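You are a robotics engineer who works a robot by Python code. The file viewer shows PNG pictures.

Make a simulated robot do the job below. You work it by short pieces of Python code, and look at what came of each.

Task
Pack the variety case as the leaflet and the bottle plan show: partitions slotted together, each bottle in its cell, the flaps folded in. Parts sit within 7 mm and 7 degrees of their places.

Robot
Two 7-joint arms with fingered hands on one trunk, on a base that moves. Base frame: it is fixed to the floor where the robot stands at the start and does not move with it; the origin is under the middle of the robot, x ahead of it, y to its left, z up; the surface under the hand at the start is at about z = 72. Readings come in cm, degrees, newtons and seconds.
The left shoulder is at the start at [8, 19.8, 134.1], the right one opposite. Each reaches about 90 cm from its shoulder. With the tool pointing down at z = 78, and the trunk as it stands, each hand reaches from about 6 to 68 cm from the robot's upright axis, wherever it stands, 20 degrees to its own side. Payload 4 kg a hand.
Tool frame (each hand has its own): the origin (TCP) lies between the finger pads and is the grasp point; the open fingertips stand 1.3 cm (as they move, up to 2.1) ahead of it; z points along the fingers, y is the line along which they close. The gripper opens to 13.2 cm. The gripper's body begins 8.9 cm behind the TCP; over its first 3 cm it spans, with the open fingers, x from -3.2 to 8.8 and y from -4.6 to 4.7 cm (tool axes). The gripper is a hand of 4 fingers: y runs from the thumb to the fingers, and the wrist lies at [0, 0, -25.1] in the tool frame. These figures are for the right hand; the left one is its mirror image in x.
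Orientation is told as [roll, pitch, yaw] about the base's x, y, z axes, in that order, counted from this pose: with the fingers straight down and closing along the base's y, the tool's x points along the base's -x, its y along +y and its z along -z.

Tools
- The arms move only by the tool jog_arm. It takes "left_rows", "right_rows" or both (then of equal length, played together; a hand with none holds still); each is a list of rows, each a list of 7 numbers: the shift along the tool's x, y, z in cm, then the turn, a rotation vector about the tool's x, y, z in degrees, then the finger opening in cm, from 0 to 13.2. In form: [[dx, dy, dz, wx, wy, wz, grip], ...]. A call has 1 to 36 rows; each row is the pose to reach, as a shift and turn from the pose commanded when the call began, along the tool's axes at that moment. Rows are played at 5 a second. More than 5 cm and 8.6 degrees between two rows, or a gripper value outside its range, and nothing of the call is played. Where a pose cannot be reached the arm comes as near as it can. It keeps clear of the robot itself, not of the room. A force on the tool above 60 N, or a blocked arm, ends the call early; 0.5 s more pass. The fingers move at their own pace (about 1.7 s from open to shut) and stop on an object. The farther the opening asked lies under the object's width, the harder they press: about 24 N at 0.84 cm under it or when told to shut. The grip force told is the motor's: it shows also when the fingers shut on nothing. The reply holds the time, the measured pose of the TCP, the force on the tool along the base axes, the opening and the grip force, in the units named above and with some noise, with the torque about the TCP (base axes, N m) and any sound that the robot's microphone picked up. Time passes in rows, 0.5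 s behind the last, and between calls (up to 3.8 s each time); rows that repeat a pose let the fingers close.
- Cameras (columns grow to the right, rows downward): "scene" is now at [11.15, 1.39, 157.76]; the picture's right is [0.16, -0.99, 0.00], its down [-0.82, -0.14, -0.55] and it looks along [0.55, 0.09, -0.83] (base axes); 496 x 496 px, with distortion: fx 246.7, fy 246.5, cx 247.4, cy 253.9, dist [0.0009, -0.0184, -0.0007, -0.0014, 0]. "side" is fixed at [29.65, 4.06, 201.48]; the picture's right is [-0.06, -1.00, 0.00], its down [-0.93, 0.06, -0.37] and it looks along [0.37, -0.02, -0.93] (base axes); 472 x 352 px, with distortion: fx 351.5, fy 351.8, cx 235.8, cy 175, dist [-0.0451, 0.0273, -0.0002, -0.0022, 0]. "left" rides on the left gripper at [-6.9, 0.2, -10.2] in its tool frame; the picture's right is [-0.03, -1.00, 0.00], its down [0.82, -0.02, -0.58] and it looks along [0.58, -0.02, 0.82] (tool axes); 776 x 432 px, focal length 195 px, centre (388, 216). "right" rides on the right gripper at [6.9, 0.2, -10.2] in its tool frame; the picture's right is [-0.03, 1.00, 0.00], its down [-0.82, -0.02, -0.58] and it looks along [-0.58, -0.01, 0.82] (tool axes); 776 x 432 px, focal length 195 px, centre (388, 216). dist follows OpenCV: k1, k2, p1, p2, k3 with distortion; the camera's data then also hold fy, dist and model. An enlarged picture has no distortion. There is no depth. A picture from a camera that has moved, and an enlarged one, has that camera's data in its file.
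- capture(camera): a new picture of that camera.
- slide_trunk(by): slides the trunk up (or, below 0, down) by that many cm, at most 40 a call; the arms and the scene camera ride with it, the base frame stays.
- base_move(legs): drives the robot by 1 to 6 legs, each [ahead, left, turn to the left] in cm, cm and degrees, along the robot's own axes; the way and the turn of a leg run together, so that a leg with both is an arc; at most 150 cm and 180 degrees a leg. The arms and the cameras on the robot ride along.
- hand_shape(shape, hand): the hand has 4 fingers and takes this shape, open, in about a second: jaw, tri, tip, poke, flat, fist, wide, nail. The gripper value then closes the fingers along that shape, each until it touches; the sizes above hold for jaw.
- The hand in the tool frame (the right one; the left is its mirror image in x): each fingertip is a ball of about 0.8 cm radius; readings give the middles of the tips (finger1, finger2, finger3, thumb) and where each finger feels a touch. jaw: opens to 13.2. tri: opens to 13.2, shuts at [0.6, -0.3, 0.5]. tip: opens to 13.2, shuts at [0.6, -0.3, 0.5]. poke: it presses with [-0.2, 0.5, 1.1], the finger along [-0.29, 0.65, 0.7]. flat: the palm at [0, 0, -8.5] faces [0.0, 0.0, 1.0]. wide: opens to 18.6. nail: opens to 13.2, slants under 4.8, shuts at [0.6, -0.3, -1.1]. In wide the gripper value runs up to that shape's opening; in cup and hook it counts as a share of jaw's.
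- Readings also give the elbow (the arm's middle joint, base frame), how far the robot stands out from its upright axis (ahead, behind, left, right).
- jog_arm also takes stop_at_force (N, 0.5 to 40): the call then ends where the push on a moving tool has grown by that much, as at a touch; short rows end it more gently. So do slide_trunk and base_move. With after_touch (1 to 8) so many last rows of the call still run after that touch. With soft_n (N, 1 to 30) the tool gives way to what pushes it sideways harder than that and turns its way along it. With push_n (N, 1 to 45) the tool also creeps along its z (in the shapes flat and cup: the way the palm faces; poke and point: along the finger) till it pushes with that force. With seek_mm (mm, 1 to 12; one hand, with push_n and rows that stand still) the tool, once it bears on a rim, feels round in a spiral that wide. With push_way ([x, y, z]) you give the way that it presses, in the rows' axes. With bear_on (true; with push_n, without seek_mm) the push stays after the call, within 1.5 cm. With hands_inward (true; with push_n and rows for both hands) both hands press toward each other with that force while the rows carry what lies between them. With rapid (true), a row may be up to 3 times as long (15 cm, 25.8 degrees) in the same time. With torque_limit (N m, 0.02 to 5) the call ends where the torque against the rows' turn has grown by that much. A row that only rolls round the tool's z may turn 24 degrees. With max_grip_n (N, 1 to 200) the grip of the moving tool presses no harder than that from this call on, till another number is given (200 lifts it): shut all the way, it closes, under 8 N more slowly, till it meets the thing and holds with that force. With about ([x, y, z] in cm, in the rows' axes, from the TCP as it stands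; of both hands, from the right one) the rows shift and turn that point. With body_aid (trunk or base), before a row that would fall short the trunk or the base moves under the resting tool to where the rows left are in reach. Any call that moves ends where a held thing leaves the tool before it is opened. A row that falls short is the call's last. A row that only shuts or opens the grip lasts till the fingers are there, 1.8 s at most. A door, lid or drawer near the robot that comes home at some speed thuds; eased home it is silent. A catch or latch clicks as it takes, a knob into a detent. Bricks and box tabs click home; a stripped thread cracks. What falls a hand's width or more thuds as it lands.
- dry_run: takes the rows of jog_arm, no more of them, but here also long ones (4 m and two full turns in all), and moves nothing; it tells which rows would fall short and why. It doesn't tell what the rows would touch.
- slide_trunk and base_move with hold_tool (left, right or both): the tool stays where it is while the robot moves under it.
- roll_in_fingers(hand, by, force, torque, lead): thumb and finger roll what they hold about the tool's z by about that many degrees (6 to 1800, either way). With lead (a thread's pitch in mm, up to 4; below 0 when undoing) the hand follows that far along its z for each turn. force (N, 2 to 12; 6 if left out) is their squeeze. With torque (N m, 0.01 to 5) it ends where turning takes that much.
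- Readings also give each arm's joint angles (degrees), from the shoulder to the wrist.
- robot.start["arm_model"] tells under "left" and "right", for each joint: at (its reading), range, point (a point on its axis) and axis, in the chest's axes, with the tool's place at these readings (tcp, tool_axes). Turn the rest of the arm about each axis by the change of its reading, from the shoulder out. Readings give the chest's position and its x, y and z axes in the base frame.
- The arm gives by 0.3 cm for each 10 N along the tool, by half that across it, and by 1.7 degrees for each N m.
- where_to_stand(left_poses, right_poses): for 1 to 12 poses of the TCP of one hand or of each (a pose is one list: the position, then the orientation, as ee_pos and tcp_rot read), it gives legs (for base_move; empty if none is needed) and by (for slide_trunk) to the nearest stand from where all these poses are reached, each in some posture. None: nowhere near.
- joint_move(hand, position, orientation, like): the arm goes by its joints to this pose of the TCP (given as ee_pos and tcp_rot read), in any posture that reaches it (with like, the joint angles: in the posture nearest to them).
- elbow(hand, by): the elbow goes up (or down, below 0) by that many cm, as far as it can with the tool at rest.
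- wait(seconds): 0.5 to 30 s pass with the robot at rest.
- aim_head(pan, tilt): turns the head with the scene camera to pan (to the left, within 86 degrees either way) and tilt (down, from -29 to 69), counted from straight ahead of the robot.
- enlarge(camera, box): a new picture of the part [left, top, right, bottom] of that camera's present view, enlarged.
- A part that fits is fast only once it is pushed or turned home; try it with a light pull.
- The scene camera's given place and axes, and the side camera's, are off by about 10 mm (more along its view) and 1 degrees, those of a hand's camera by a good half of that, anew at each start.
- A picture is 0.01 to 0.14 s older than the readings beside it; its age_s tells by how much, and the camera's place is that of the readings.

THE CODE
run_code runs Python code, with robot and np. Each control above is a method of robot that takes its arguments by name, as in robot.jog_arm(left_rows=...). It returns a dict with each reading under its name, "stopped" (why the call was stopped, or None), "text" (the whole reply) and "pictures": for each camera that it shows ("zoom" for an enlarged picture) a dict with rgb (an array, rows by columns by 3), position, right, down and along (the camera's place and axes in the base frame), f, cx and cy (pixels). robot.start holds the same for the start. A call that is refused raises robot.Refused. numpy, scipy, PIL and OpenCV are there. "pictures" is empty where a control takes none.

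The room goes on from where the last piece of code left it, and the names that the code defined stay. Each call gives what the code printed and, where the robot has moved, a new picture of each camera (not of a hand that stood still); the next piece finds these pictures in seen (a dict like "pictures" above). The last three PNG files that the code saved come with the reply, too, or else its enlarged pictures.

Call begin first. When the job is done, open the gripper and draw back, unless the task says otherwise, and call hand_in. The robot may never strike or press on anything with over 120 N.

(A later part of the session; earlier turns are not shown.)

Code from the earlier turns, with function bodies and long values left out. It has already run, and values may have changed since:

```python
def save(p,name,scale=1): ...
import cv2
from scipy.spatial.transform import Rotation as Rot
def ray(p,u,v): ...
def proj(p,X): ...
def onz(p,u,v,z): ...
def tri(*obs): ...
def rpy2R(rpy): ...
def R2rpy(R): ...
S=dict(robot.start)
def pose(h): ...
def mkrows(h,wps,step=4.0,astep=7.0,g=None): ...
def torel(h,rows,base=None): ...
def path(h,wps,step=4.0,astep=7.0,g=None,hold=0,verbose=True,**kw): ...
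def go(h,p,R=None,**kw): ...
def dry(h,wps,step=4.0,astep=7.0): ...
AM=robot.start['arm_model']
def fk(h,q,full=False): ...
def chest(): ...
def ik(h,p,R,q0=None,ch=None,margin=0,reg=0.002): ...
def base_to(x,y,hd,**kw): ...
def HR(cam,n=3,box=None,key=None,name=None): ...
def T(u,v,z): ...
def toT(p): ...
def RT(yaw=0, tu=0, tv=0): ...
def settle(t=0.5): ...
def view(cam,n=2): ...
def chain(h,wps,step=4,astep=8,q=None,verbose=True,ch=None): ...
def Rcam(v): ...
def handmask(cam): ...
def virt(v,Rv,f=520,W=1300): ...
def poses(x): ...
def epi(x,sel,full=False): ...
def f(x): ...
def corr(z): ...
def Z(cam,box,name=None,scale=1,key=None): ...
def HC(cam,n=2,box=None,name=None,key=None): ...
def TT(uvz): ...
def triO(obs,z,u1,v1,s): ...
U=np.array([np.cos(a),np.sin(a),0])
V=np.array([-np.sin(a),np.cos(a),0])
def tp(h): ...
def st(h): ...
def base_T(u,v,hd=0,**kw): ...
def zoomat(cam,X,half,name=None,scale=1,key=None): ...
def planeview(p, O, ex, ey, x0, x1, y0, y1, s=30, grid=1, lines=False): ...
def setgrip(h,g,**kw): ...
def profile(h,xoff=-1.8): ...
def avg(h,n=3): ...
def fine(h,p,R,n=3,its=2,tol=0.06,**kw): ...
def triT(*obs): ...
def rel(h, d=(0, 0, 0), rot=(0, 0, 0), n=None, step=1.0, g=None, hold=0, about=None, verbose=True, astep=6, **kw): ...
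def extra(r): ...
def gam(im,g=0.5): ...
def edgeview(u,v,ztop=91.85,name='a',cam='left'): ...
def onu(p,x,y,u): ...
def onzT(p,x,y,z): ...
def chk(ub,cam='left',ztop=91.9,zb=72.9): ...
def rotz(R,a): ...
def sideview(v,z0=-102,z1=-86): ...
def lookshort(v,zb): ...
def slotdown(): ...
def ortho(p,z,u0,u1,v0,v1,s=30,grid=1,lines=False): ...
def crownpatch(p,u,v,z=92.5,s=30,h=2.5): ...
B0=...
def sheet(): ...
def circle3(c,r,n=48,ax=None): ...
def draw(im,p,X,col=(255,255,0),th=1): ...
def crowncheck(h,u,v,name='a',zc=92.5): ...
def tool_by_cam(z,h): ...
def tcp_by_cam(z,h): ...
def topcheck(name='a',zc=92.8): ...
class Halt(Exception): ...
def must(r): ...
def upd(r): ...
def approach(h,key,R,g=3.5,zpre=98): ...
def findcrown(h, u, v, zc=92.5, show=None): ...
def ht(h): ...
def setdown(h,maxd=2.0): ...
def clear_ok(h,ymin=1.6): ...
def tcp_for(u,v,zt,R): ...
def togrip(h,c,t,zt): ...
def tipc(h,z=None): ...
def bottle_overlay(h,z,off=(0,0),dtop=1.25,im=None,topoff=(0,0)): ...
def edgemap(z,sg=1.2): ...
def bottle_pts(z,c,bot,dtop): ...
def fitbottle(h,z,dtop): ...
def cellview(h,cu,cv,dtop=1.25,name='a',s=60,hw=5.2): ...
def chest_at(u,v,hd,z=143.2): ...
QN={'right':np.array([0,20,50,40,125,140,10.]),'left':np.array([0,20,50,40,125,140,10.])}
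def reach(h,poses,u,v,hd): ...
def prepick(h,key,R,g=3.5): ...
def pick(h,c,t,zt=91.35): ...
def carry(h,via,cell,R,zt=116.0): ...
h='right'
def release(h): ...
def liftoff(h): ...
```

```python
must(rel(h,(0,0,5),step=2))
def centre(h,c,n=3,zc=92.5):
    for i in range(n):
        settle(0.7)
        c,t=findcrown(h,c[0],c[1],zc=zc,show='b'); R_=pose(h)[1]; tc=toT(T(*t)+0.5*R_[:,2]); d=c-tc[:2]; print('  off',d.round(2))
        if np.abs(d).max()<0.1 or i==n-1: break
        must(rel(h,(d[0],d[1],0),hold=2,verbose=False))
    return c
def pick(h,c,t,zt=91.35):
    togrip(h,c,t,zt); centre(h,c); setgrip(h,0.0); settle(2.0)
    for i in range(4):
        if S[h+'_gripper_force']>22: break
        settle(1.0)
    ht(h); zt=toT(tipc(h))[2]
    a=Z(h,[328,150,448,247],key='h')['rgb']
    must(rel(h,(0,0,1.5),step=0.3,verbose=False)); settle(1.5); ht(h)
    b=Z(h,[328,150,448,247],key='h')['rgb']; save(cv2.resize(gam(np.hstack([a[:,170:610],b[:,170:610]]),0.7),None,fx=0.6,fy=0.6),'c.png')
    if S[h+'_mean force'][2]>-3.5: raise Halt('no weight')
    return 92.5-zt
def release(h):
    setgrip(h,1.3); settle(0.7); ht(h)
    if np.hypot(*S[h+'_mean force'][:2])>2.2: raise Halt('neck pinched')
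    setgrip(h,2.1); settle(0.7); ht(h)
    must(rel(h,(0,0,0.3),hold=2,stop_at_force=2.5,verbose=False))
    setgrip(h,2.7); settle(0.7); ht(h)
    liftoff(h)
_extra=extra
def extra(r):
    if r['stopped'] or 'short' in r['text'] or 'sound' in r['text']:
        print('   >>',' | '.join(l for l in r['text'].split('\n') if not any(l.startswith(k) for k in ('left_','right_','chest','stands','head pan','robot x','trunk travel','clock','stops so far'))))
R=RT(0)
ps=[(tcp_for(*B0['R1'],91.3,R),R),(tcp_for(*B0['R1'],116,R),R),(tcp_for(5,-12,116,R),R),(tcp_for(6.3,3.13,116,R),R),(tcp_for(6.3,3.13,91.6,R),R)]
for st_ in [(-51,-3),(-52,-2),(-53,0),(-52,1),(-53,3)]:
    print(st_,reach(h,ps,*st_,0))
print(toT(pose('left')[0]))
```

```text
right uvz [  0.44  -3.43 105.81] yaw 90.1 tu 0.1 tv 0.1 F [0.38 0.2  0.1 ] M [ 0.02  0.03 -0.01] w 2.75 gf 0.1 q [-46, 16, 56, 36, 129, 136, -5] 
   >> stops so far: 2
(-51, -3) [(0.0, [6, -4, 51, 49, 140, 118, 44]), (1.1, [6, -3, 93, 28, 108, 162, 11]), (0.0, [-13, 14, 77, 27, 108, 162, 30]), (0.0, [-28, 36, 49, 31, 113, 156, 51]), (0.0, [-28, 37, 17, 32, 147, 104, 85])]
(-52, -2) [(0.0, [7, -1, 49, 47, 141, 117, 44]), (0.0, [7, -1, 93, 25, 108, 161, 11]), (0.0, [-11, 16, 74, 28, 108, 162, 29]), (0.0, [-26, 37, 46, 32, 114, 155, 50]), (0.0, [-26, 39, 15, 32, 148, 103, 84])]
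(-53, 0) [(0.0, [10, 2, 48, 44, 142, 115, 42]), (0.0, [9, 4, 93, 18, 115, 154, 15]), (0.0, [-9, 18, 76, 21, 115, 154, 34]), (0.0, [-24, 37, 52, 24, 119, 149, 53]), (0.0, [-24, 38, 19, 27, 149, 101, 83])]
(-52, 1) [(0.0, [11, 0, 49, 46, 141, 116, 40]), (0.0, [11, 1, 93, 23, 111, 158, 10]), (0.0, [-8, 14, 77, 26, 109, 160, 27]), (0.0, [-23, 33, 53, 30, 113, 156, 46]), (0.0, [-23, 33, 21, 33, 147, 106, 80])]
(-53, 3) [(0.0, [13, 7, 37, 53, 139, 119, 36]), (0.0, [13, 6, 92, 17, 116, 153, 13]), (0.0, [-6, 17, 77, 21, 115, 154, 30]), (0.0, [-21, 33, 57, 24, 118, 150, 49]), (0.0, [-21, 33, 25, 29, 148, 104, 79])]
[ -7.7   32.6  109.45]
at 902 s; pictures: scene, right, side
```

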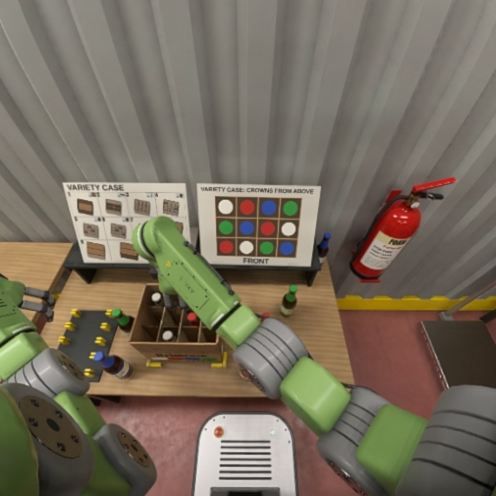

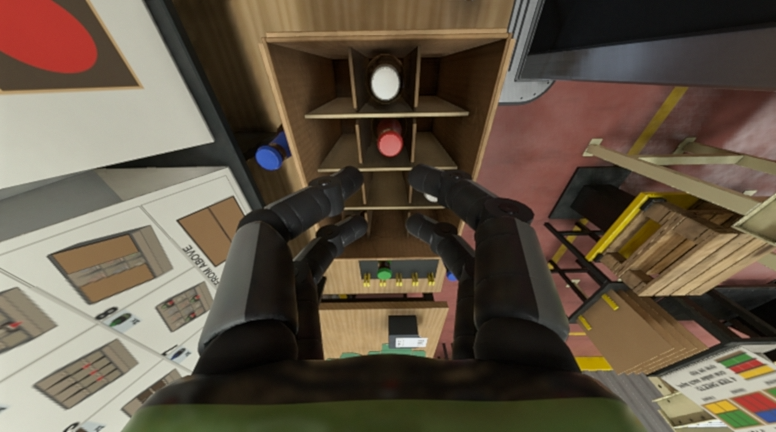

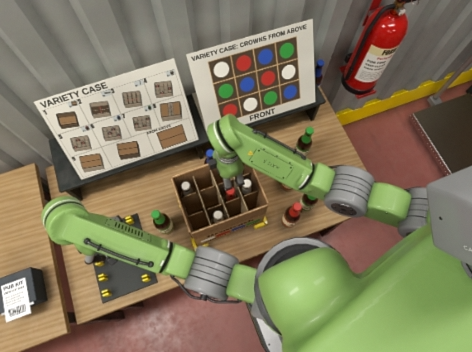

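```python
must(base_T(-53,0))
R=RT(0); u,v=B0['R1']
must(go(h,tcp_for(u,v,104,R),R,g=3.5))
c,t=prepick(h,'R1',R)
```

```text
base [15.61, -9.36, 17.9] chest [15.1, -8.55, 143.36] None
  base in T [-52.85   0.11 143.28] None
right uvz [  0.57 -27.49 104.59] yaw -0.2 tu -0.2 tv 0.3 F [ 0.28  0.23 -1.2 ] M [-0.01 -0.01  0.  ] w 3.52 gf 0.0 q [10, 0, 62, 51, 121, 147, 21] 
right uvz [  0.52 -27.47  95.37] yaw 0.3 tu 0.0 tv 0.0 F [ 0.34  0.42 -0.6 ] M [ 0.01 -0.04 -0.01] w 3.52 gf 0.0 q [10, 3, 43, 57, 134, 129, 34] 
crown [  0.54 -27.58] tcp by cam [  0.65 -27.54  95.4 ]
at 911 s; pictures: scene, right, left, side, b.png
```

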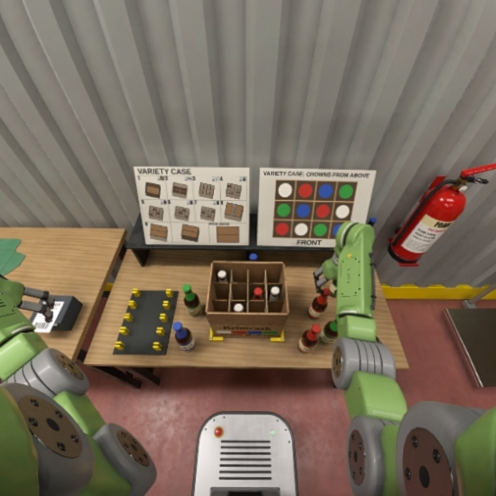

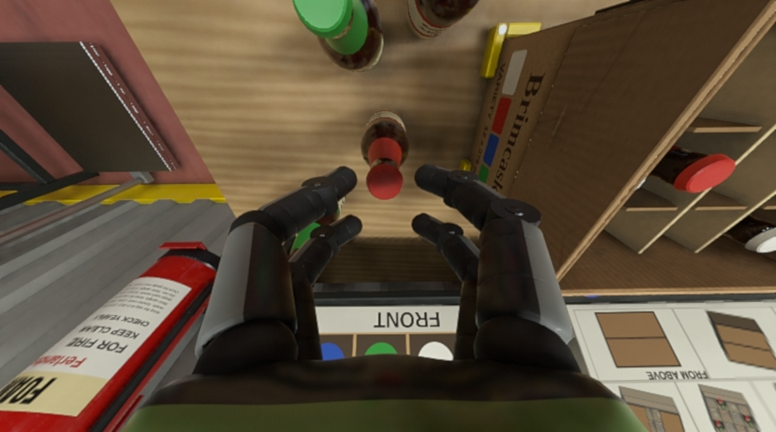

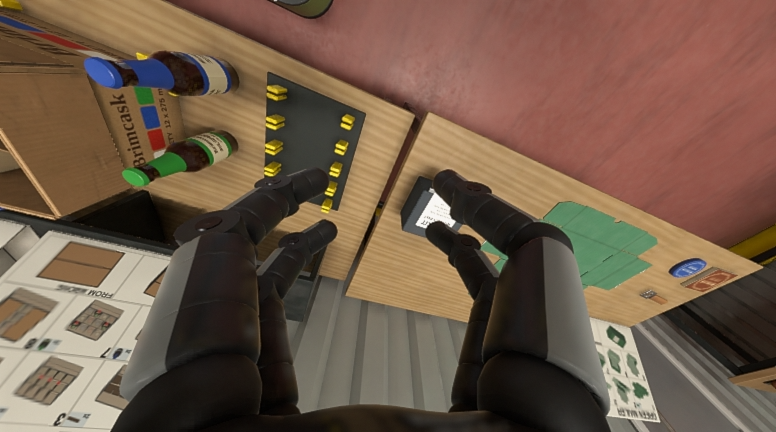

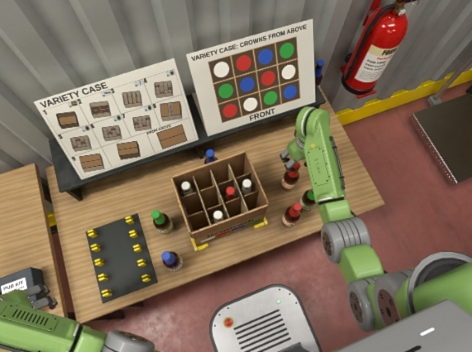

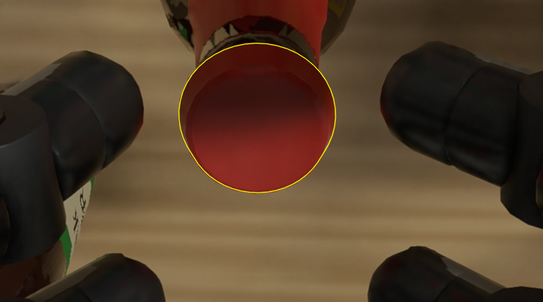

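```python
dtop=pick(h,c,t); print('dtop',dtop)
carry(h,[(5,-12)],(6.4,3.1),R)
b=cellview(h,6.4,3.1,dtop)
```

```text
right uvz [  0.47 -27.49  91.89] yaw 0.3 tu 0.0 tv 0.0 F [-0.29  0.09  0.3 ] M [ 0.03 -0.03  0.01] w 3.52 gf 0.0 q [10, 5, 37, 56, 139, 121, 38] 
crown [  0.48 -27.52] tcp by cam [  0.54 -27.55  91.93]
  off [-0.06  0.03]
   tips [[1.78, 0.33, 0.31], [-1.76, 0.47, 0.3], [-1.79, -0.55, 0.44], [1.9, -0.63, 0.46]] touch None F [-0.51, -0.18, 0.26] w 0.18 gf 16.8
   tips [[1.78, 0.33, 0.31], [-1.77, 0.39, 0.34], [-1.79, -0.55, 0.44], [1.86, -0.59, 0.43]] touch None F [-0.16, 0.0, -4.43] w 0.12 gf 24.2
dtop 1.0999992384566326
right uvz [  6.7    3.13 116.35] yaw -0.2 tu 0.2 tv 0.1 F [ 0.68 -0.84 -3.8 ] M [0.02 0.   0.03] w 0.13 gf 24.5 q [-24, 35, 56, 23, 120, 148, 54] 
tips [  6.7    3.03 116.07] FOOT [ 6.48  2.85 97.17] F [-0.14, 0.07, -4.51]
at 934 s; pictures: scene, right, side, b.png, c.png, a.png
```

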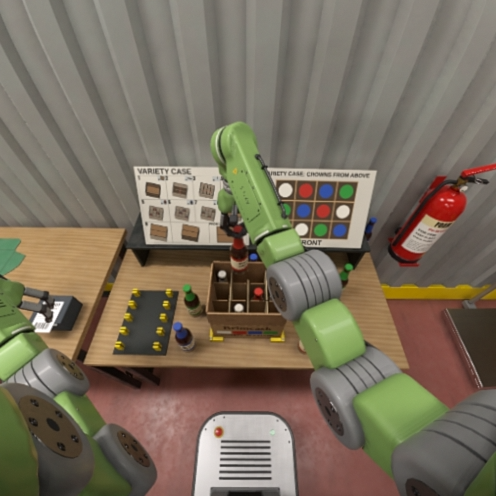

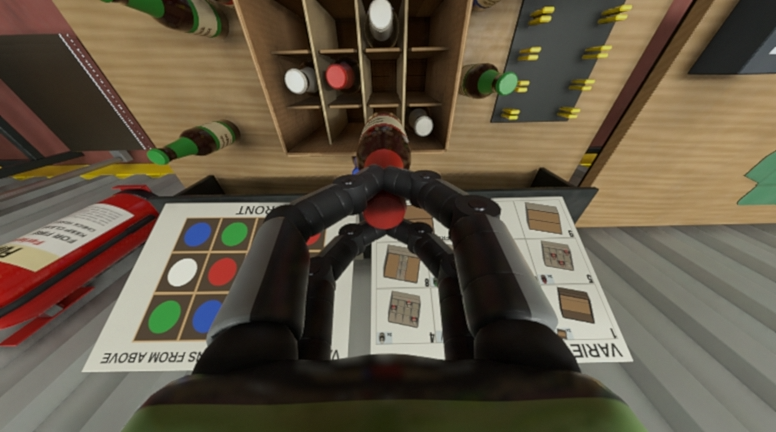

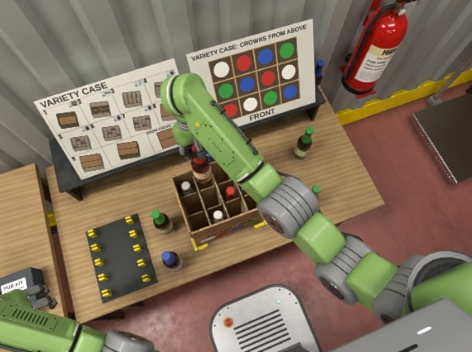

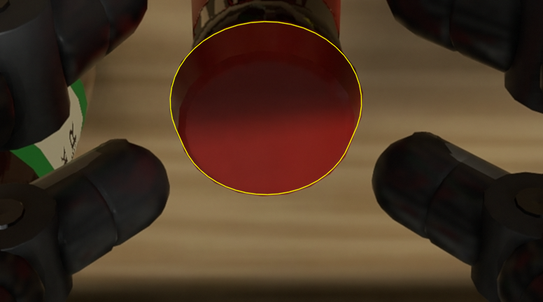

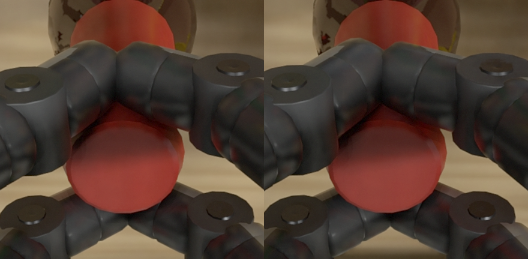

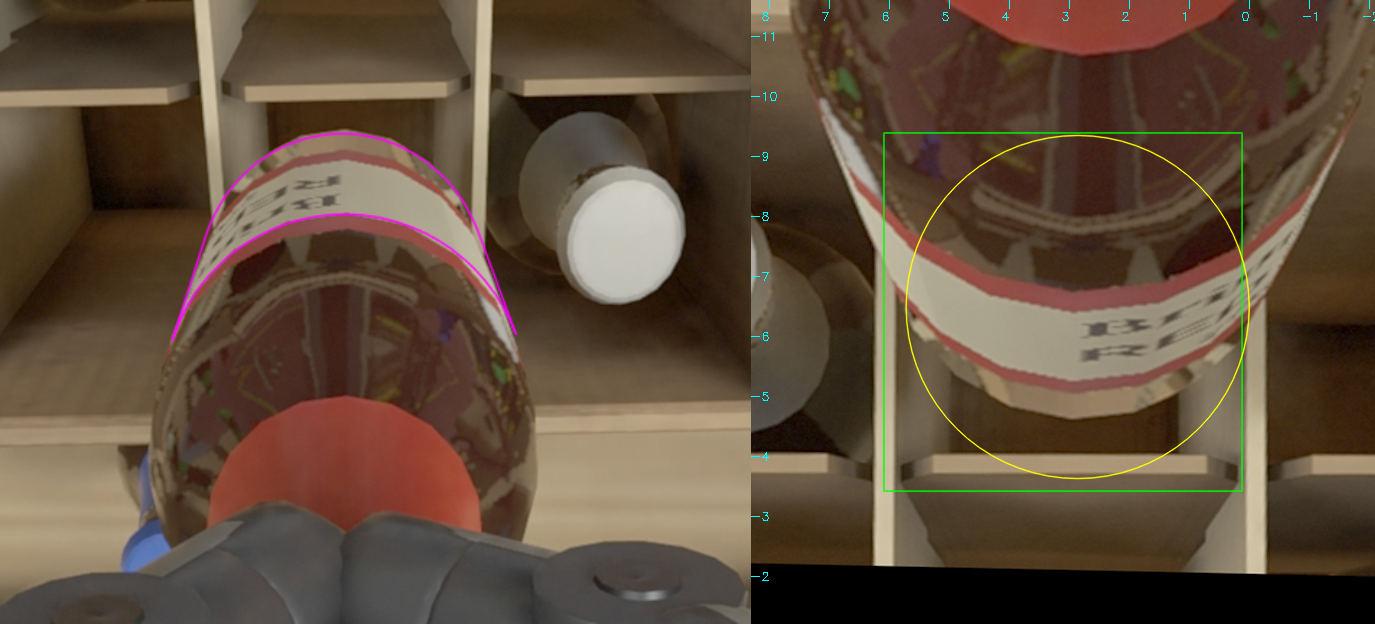

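```python
z=Z(h,[250,0,510,170],key='w')
o1=gam(ortho('w',91.8,-4,12,-13,13,36,1),0.6); o2=gam(ortho('w',95.85,6,12,-14,14,34,1),0.6)
W=max(o1.shape[1],o2.shape[1]); pad=lambda o:np.pad(o,((0,0),(0,W-o.shape[1]),(0,0)))
save(np.vstack([pad(o2),pad(o1)]),'a.png')
```

```text
at 934 s; pictures: a.png
```

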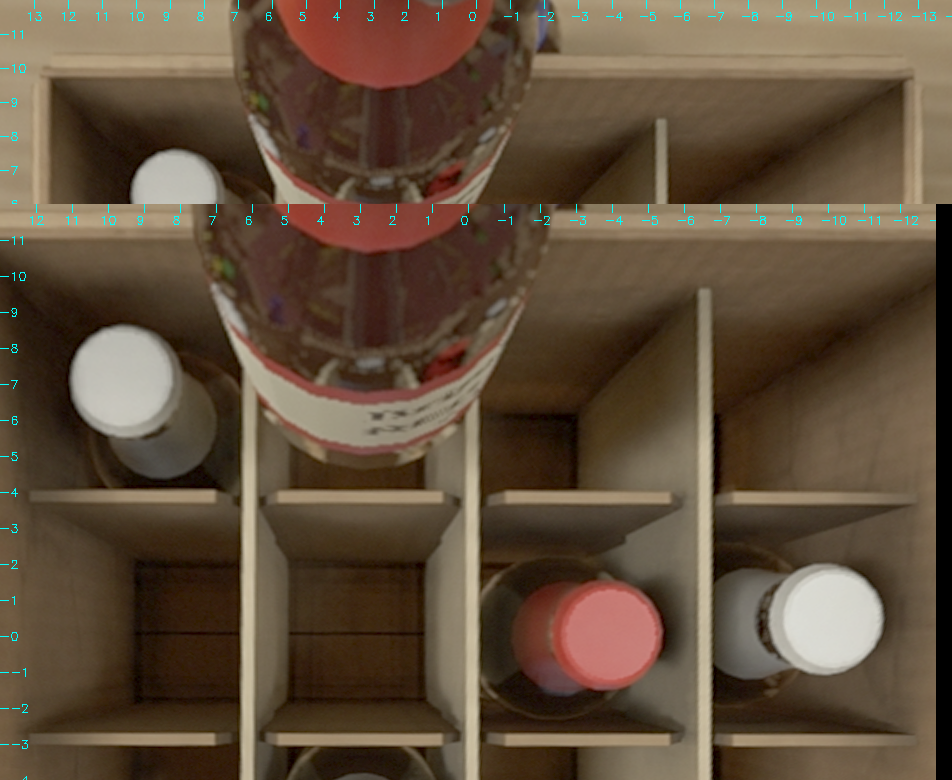

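```python
must(rel(h,(0.15,0.1,0),hold=2,verbose=False))
must(rel(h,(0,0,-3.8),step=0.4,stop_at_force=2,verbose=False)); settle()
must(rel(h,(0.3,0,0),hold=2,verbose=False)); settle()
b=cellview(h,6.85,2.97,dtop)
```

```text
tips [  7.04   2.96 112.12] FOOT [ 6.64  2.98 93.22] F [-0.17, -0.54, -4.67]
at 940 s; pictures: scene, right, side, a.png
```

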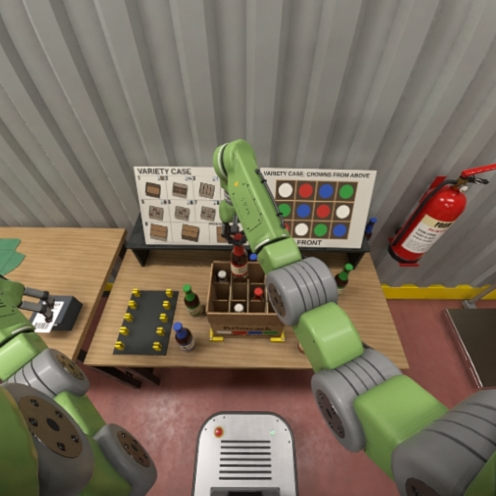

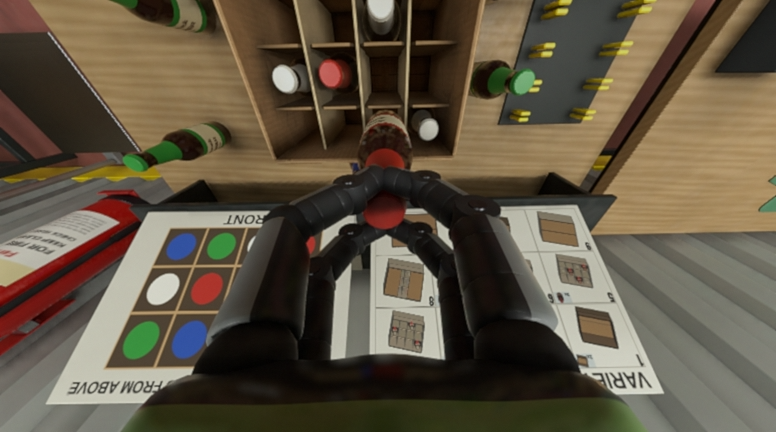

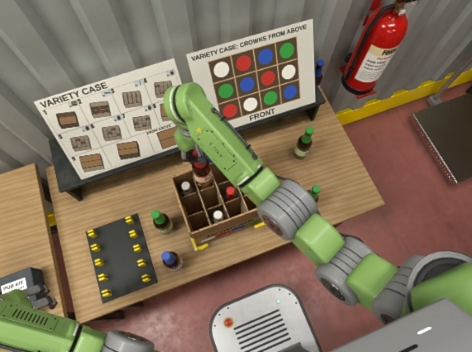

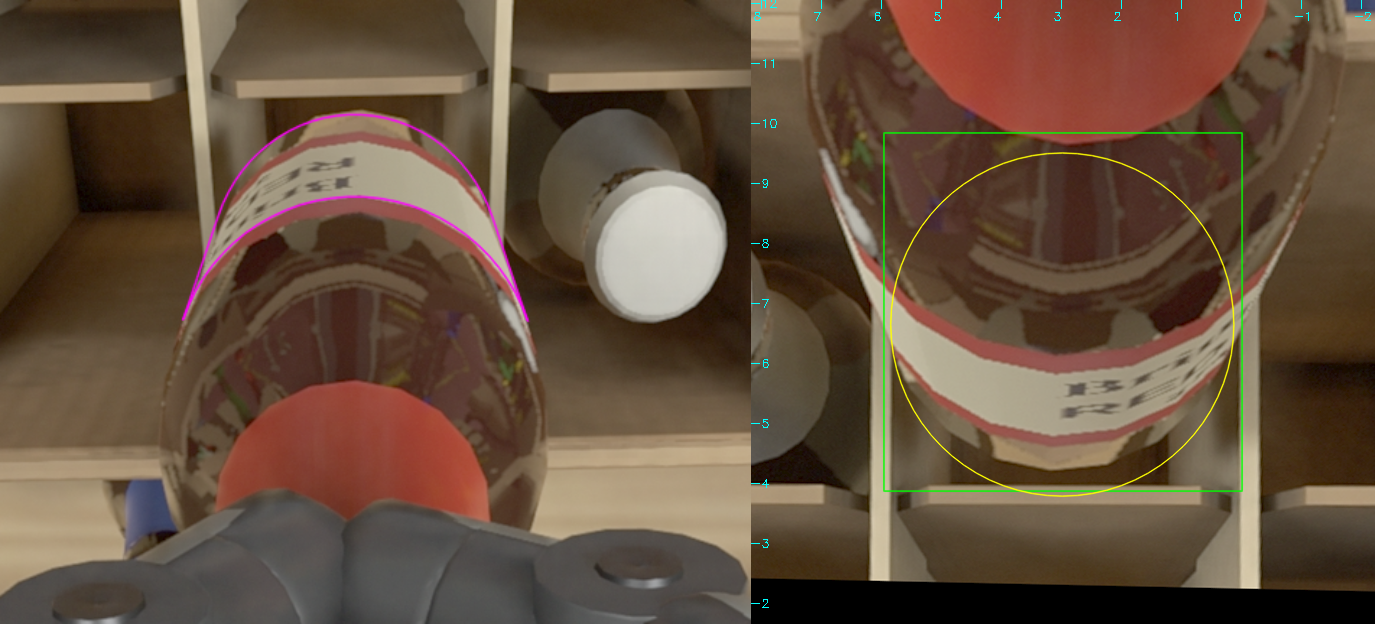

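```python
must(rel(h,(-0.2,0,0),(0,-1.3,0),hold=2,about=tipc(h),verbose=False)); settle(); print(S[h+'_mean force'])
r=rel(h,(0,0,-2.6),step=0.15,stop_at_force=2.5); settle()
b=cellview(h,6.85,2.97,dtop)
```

```text
[-0.14, -0.24, -4.37]
right uvz [  6.63   3.06 109.98] yaw 0.0 tu 1.4 tv 0.0 F [-0.27 -0.54 -4.5 ] M [0.02 0.04 0.01] w 0.13 gf 23.5 q [-24, 30, 49, 31, 127, 138, 62] 
tips [  6.74   3.06 109.54] FOOT [ 6.64  3.   90.64] F [-0.1, 0.56, -4.75]
at 945 s; pictures: scene, right, side, a.png
```

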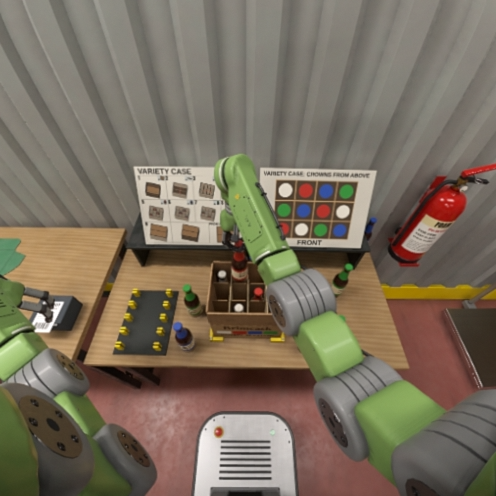

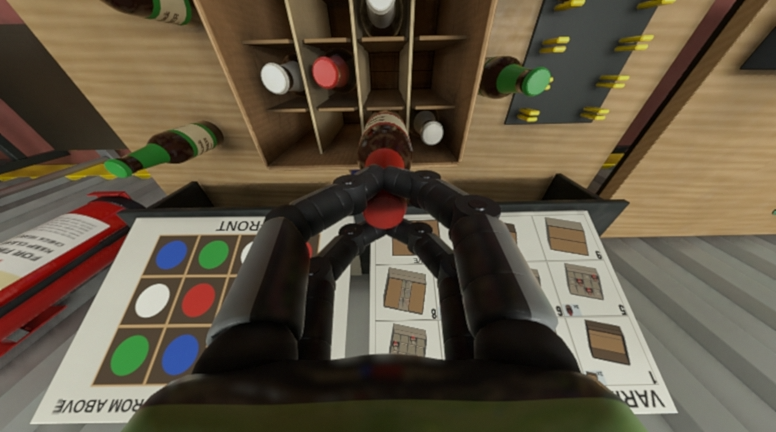

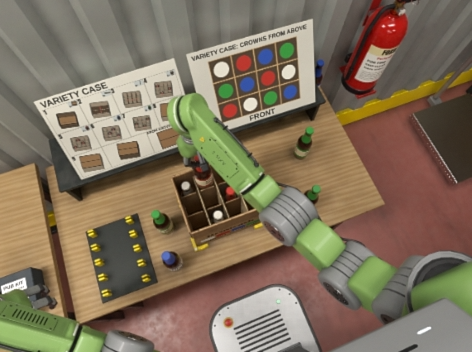

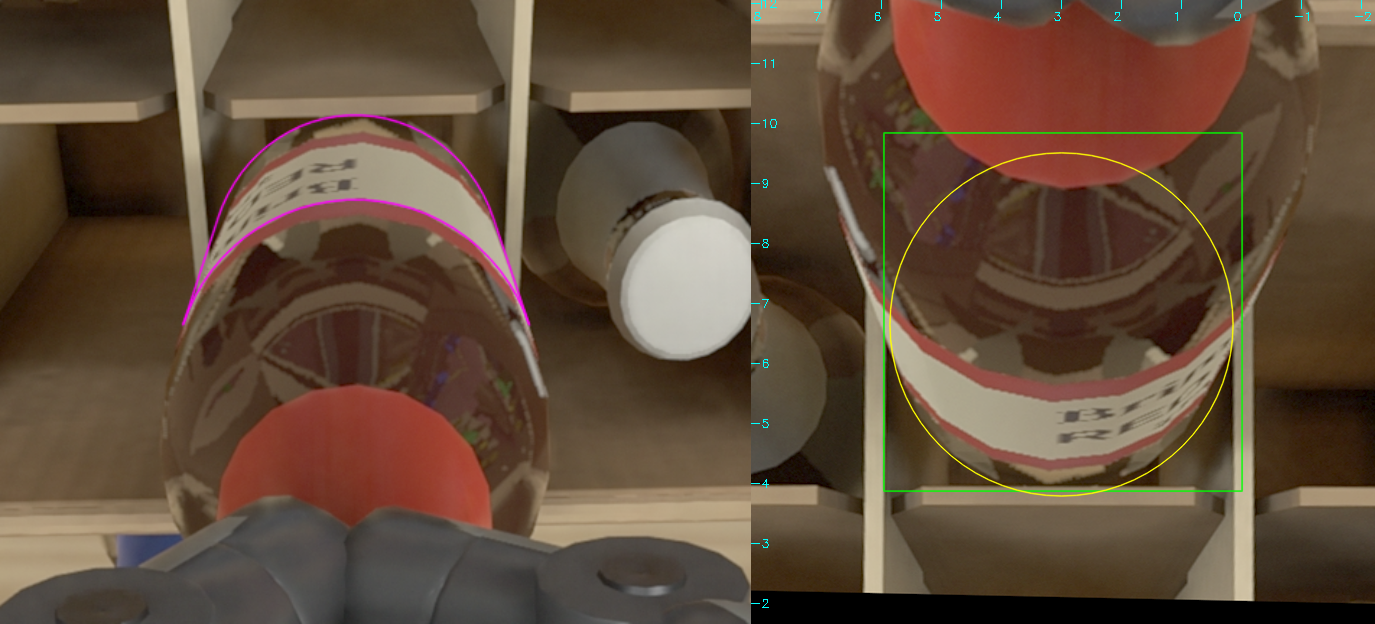

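```python
c_=toT(tipc(h))
must(rel(h,(-0.1,0,92.9-c_[2]),step=0.7,stop_at_force=2.5)); settle()
setdown(h)
release(h)
z=Z(h,[288,60,488,221],'a')
```

```text
right uvz [ 6.54  3.19 93.54] yaw 0.0 tu 1.5 tv 0.0 F [-0.73  0.02 -5.1 ] M [-0.01 -0.04 -0.01] w 0.13 gf 23.8 q [-24, 33, 22, 35, 145, 107, 80] 
   >> right joints allow a turn about the tool's z of: [90.0, -260.0] | stopped in row 13 (right hand): the force on the tool changed by as much as was asked; the commanded pose now lies on the row's line, as far along as the tool got
right uvz [ 6.75  3.27 92.44] yaw 0.0 tu 1.5 tv 0.0 F [0.8  1.22 0.5 ] M [ 0.    0.04 -0.03] w 0.14 gf 24.0 q [-24, 35, 19, 34, 147, 104, 82] 
   tips [[1.79, 0.33, 0.28], [-1.77, 0.39, 0.34], [-1.79, -0.55, 0.44], [1.95, -0.59, 0.28]] touch None F [0.46, 0.45, 0.05] w 0.14 gf 24.0
   tips [[1.73, 1.45, 0.5], [-1.77, 1.44, 0.52], [-1.78, -1.51, 0.4], [1.9, -1.42, 0.51]] touch None F [-0.06, -0.15, 0.0] w 1.29 gf 0.0
   tips [[1.8, 1.79, 0.51], [-1.84, 1.81, 0.41], [-1.83, -1.78, 0.49], [1.93, -1.86, 0.51]] touch None F [-0.19, 0.28, 0.0] w 2.04 gf 0.1
   tips [[1.77, 2.06, 0.5], [-1.84, 2.1, 0.49], [-1.75, -2.15, 0.5], [1.91, -2.08, 0.43]] touch None F [0.04, 0.05, -0.09] w 2.63 gf 0.0
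right uvz [  6.73   3.18 100.59] yaw 0.0 tu 1.5 tv -0.1 F [-0.3   1.04 -0.3 ] M [ 0.02 -0.01  0.01] w 2.63 gf 0.0 q [-24, 30, 33, 38, 137, 122, 72]
at 974 s; pictures: scene, right, left, side, a.png
```

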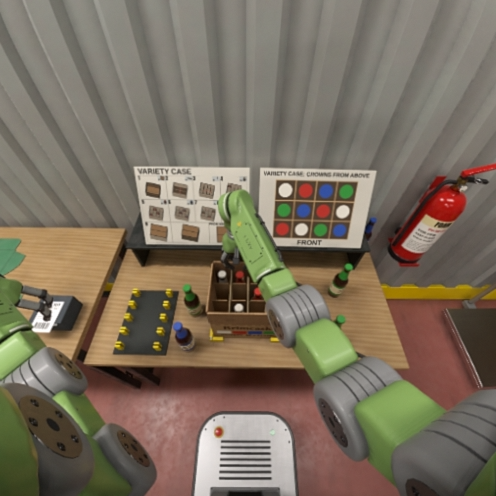

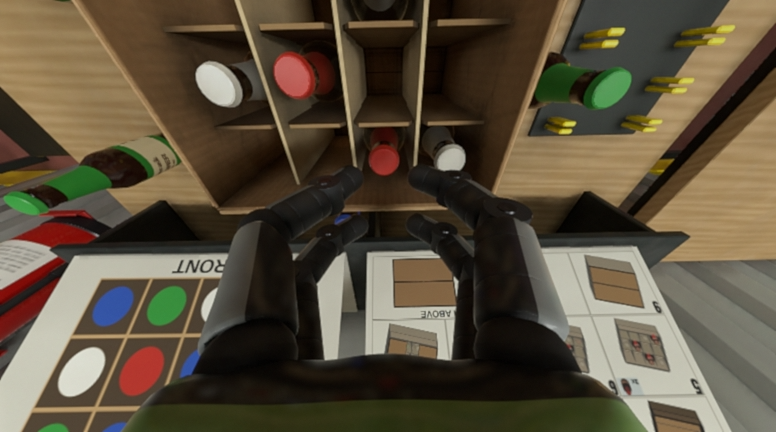

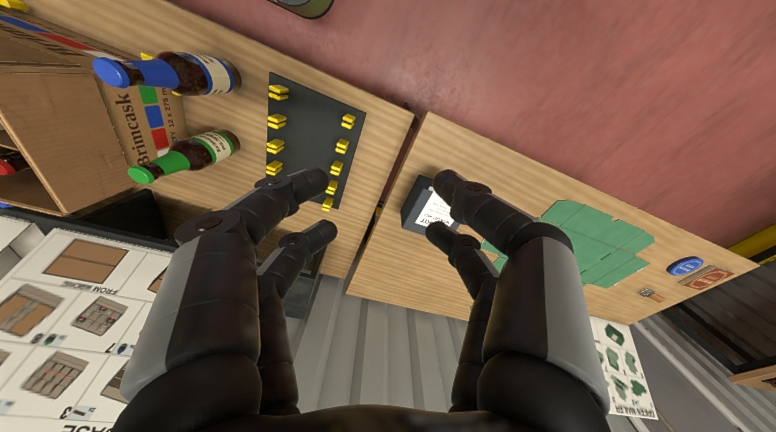

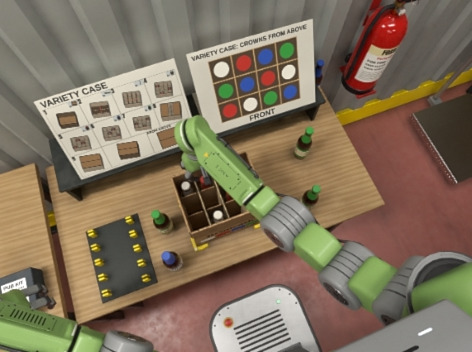

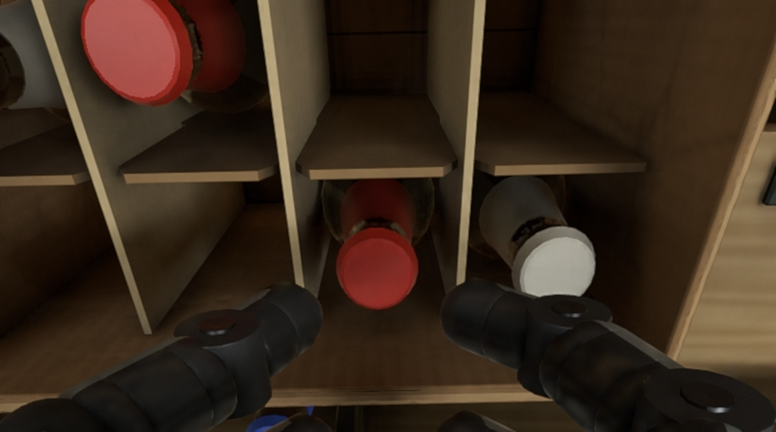

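```python
must(rel(h,(0,0,5),step=2,verbose=False))
def Rl(az,lean,yaw=90):
    # lean toward the azimuth az (deg from +u toward +v), closing line in the lean's plane
    return Rot.from_euler('z',az,degrees=True).as_matrix()@RT(yaw,lean,0)
u,v=B0['R2']
ps=[(tcp_for(u,v,91.2,Rl(0,22)),Rl(0,22)),(tcp_for(u,v,116,Rl(0,15)),Rl(0,15)),(tcp_for(-8,-5,116,Rl(45,15)),Rl(45,15)),(tcp_for(-6.3,9.4,116,Rl(90,15)),Rl(90,15)),(tcp_for(-6.3,9.4,92.2,Rl(90,21)),Rl(90,21))]
for st_ in [(-62,3),(-64,3),(-66,3),(-64,6)]:
    print(st_,reach(h,ps,*st_,0))
print(np.round(Rl(90,15)-RT(180,0,15),3))
topcheck()
```

```text
(-62, 3) [(0.0, [9, -25, 43, 82, 155, 94, -37]), (0.0, [8, -27, 93, 62, 121, 150, -69]), (0.0, [-10, -8, 86, 46, 131, 146, -89]), (0.0, [-22, 21, 68, 27, 140, 141, -117]), (2.0, [-20, 36, -12, 74, 162, 111, -104])]
(-64, 3) [(0.0, [9, -21, 43, 77, 155, 93, -37]), (0.0, [8, -23, 93, 56, 124, 146, -65]), (0.0, [-9, -3, 84, 41, 134, 141, -87]), (0.0, [-21, 26, 64, 22, 143, 137, -115]), (3.4, [-20, 40, -12, 69, 162, 110, -104])]
(-66, 3) [(0.0, [8, -17, 43, 73, 156, 93, -36]), (0.0, [8, -18, 93, 49, 127, 141, -62]), (0.0, [-9, 3, 82, 34, 137, 137, -84]), (0.0, [-21, 33, 60, 18, 146, 132, -113]), (4.9, [-20, 43, -12, 64, 162, 107, -104])]
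(-64, 6) [(0.0, [14, -20, 43, 76, 157, 93, -42]), (0.0, [12, -21, 93, 54, 126, 145, -68]), (0.0, [-5, -4, 86, 40, 135, 142, -90]), (0.0, [-18, 23, 69, 22, 142, 138, -119]), (2.3, [-16, 38, -12, 71, 162, 112, -109])]
[[ 0. -0.  0.]
 [-0.  0.  0.]
 [-0.  0.  0.]]
at 975 s; pictures: scene, right, side, a.png
```

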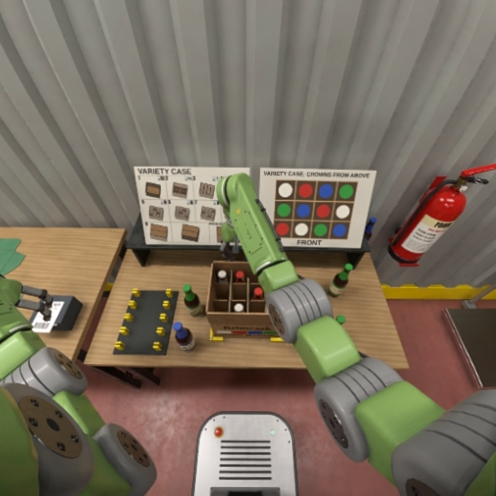

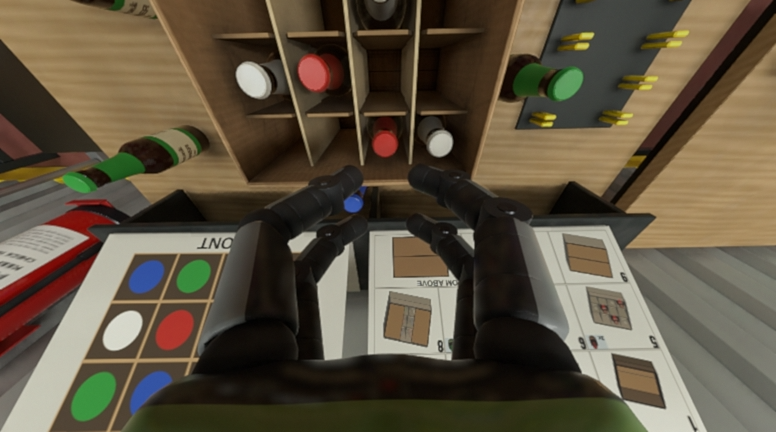

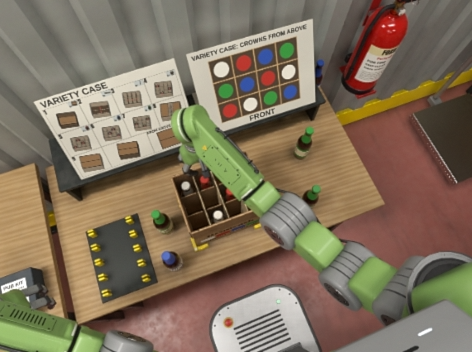

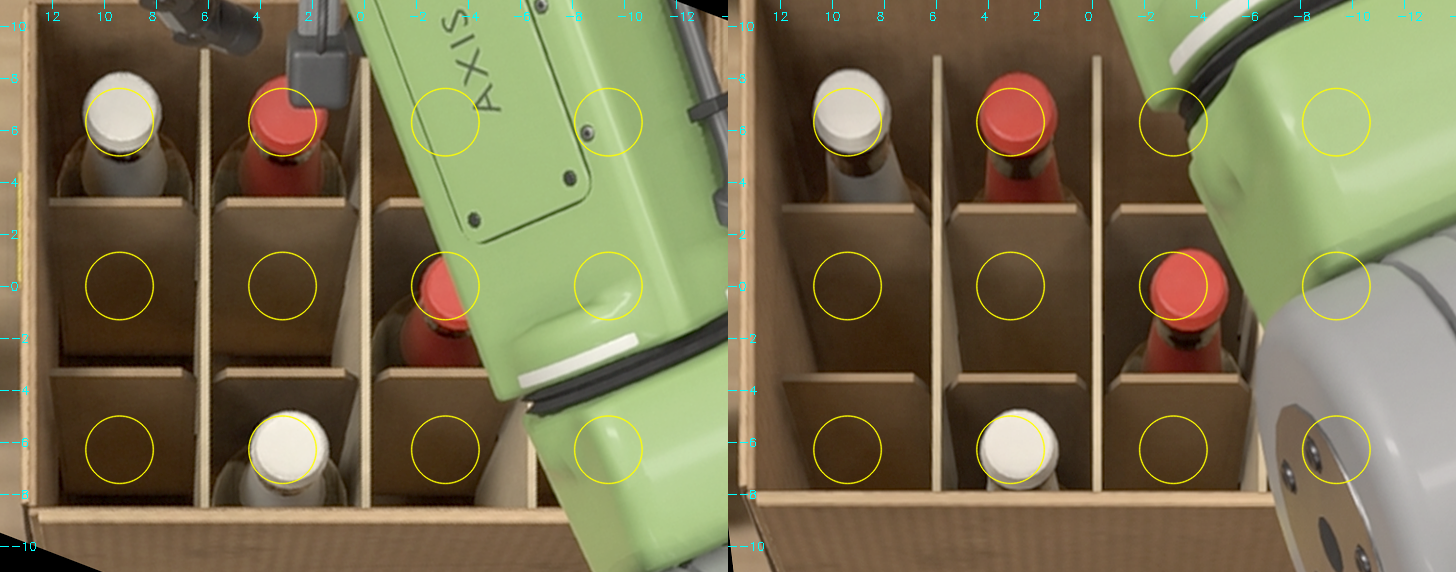

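```python
cellp=[(tcp_for(-6.3,9.4,116,Rl(90,15)),Rl(90,15)),(tcp_for(-6.3,9.4,104,Rl(90,15)),Rl(90,15)),(tcp_for(-6.3,9.4,92.2,Rl(90,21)),Rl(90,21))]
for st_ in [(-58,0),(-56,-6),(-58,-6),(-60,-6),(-54,-12),(-57,-12),(-50,-18),(-53,-18)]:
    print(st_,reach(h,cellp,*st_,0))
for st_ in [(-58,-6),(-60,-6),(-57,-12)]:
  for az in (0,25):
    print(st_,az,reach(h,[(tcp_for(u,v,91.2,Rl(az,22)),Rl(az,22)),(tcp_for(u,v,116,Rl(az,15)),Rl(az,15))],*st_,0))
```

```text
(-58, 0) [(0.0, [-27, 15, 66, 40, 132, 150, -118]), (0.0, [-27, 10, 51, 48, 148, 128, -105]), (0.7, [-25, 31, -11, 81, 162, 112, -100])]
(-56, -6) [(0.0, [-34, 20, 59, 43, 134, 148, -109]), (0.0, [-34, 15, 45, 49, 148, 126, -97]), (1.6, [-32, 33, -12, 78, 162, 108, -91])]
(-58, -6) [(0.0, [-33, 25, 54, 41, 136, 145, -109]), (0.0, [-33, 20, 42, 46, 150, 124, -97]), (2.7, [-32, 36, -12, 74, 162, 107, -91])]
(-60, -6) [(0.0, [-32, 30, 50, 39, 138, 142, -108]), (0.0, [-32, 25, 37, 43, 151, 121, -97]), (3.9, [-31, 40, -12, 69, 162, 105, -92])]
(-54, -12) [(0.0, [-41, 27, 51, 43, 136, 143, -100]), (0.0, [-41, 22, 39, 47, 150, 121, -88]), (2.6, [-40, 37, -12, 73, 162, 103, -82])]
(-57, -12) [(0.0, [-39, 34, 45, 39, 139, 138, -99]), (0.0, [-39, 29, 33, 43, 152, 118, -89]), (4.5, [-38, 41, -12, 67, 162, 101, -83])]
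(-50, -18) [(0.0, [-48, 32, 46, 43, 138, 139, -90]), (0.0, [-48, 27, 34, 46, 150, 118, -79]), (2.9, [-48, 39, -12, 70, 162, 98, -72])]
(-53, -18) [(0.0, [-46, 38, 40, 39, 141, 134, -90]), (0.0, [-46, 33, 29, 42, 153, 114, -80]), (4.7, [-46, 43, -12, 64, 162, 96, -73])]
(-58, -6) 0 [(0.0, [-8, -32, 42, 90, 149, 94, -20]), (0.0, [-7, -37, 93, 75, 110, 157, -62])]
(-58, -6) 25 [(0.0, [0, -31, 43, 89, 160, 96, -55]), (0.0, [-2, -36, 93, 74, 116, 160, -90])]
(-60, -6) 0 [(0.0, [-7, -29, 43, 86, 149, 94, -21]), (0.0, [-7, -32, 93, 69, 113, 154, -59])]
(-60, -6) 25 [(0.0, [0, -28, 43, 84, 160, 96, -55]), (0.0, [-2, -31, 93, 68, 120, 156, -86])]
(-57, -12) 0 [(0.0, [-20, -31, 42, 89, 144, 95, -9]), (0.0, [-18, -36, 93, 74, 106, 158, -54])]
(-57, -12) 25 [(0.0, [-12, -32, 42, 90, 157, 94, -42]), (0.0, [-13, -37, 93, 75, 115, 158, -78])]
at 975 s; pictures: none, as the robot has not moved
```

```python
def reach(h,poses,u,v,hd,z=143.2):
    ch=chest_at(u,v,hd,z); q=QN[h].copy(); out=[]
    for i,(p,R) in enumerate(poses):
        if i==0:
            c=[ik(h,p,R,np.r_[q[:6],j],ch=ch,margin=2) for j in (-100,0,100)]; q,e,ea=min(c,key=lambda t:t[1]+t[2])
        else: q,e,ea=ik(h,p,R,q,ch=ch,margin=2)
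        out.append((round(float(e+ea),1),np.round(q).astype(int).tolist()))
    return out
print(AM[h]['range'])
for st_ in [(-62,3),(-64,0),(-66,3)]:
  for z_ in (138,135):
    print(st_,z_,reach(h,ps,*st_,0,z_))
```

```text
[[-107.0, 107.0], [-66.0, 124.0], [-26.0, 95.0], [2.0, 147.0], [-164.0, 164.0], [-164.0, 164.0], [-172.0, 172.0]]
(-62, 3) 138 [(0.0, [9, -26, 48, 86, 150, 105, -42]), (3.6, [8, -22, 93, 63, 110, 162, -79]), (0.0, [-10, -2, 89, 42, 119, 160, -101]), (0.0, [-22, 26, 69, 26, 131, 152, -124]), (0.0, [-20, 18, 32, 51, 162, 114, -106])]
(-62, 3) 135 [(0.0, [9, -26, 51, 88, 147, 112, -45]), (7.5, [8, -20, 93, 64, 110, 162, -79]), (1.0, [-10, 2, 93, 36, 117, 162, -102]), (0.0, [-22, 30, 72, 20, 129, 155, -127]), (0.0, [-20, 13, 49, 39, 162, 114, -106])]
(-64, 0) 138 [(0.0, [4, -23, 48, 83, 149, 104, -36]), (1.9, [3, -16, 93, 57, 109, 162, -75]), (0.0, [-13, 6, 81, 41, 121, 157, -95]), (0.0, [-24, 36, 58, 25, 136, 146, -118]), (0.0, [-22, 35, 4, 61, 162, 114, -103])]
(-64, 0) 135 [(0.0, [4, -23, 51, 85, 145, 111, -39]), (5.7, [3, -14, 93, 57, 109, 162, -75]), (0.0, [-13, 10, 86, 34, 118, 160, -98]), (0.0, [-24, 40, 60, 21, 133, 150, -120]), (0.0, [-22, 25, 32, 44, 162, 114, -103])]
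(-66, 3) 138 [(0.0, [8, -18, 48, 78, 151, 103, -40]), (0.0, [8, -10, 93, 49, 111, 160, -77]), (0.0, [-9, 10, 80, 37, 125, 153, -96]), (0.0, [-21, 38, 57, 22, 138, 145, -121]), (0.1, [-18, 42, -6, 64, 162, 115, -107])]
(-66, 3) 135 [(0.0, [8, -19, 51, 79, 148, 110, -43]), (3.0, [8, -6, 93, 47, 110, 162, -79]), (0.0, [-9, 14, 83, 32, 121, 158, -100]), (0.0, [-21, 42, 58, 19, 135, 149, -123]), (0.0, [-18, 29, 28, 44, 162, 115, -107])]
at 975 s; pictures: none, as the robot has not moved
```

```python
must(base_T(-62,3))
R=Rl(0,22); u,v=B0['R2']
wps=[(tcp_for(-8,-10,105,Rl(0,10,45)),Rl(0,10,45)),(tcp_for(u,v,103,R),R)]
print(dry(h,wps+[(tcp_for(u,v,91.2,R),R)]))
must(path(h,wps,g=3.5))
c,t=prepick(h,'R2',R)
```

```text
base [5.16, -8.47, 17.8] chest [4.8, -8.34, 143.21] None
  base in T [-61.85   3.62 143.29] None
every row is in reach
right fingertips at the last pose, as now bent (base frame): [[58.7, -20.3, 90.6], [57.6, -16.8, 90.6], [61.4, -15.7, 92.2], [62.5, -19.2, 92.2]]
right uvz [-13.13 -22.21 103.6 ] yaw 90.1 tu 22.3 tv 0.2 F [-1.05  0.33 -0.1 ] M [ 0.    0.01 -0.02] w 3.38 gf 0.0 q [11, -39, 76, 75, 149, 109, -45] 
right uvz [-12.93 -22.02  95.25] yaw 90.0 tu 22.2 tv -0.5 F [ 0.29 -0.09  1.2 ] M [0. 0. 0.] w 3.38 gf 0.0 q [10, -35, 64, 72, 155, 94, -38] 
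crown [-12.68 -22.04] tcp by cam [-12.83 -22.03  95.21]
at 984 s; pictures: scene, right, left, side, b.png
```

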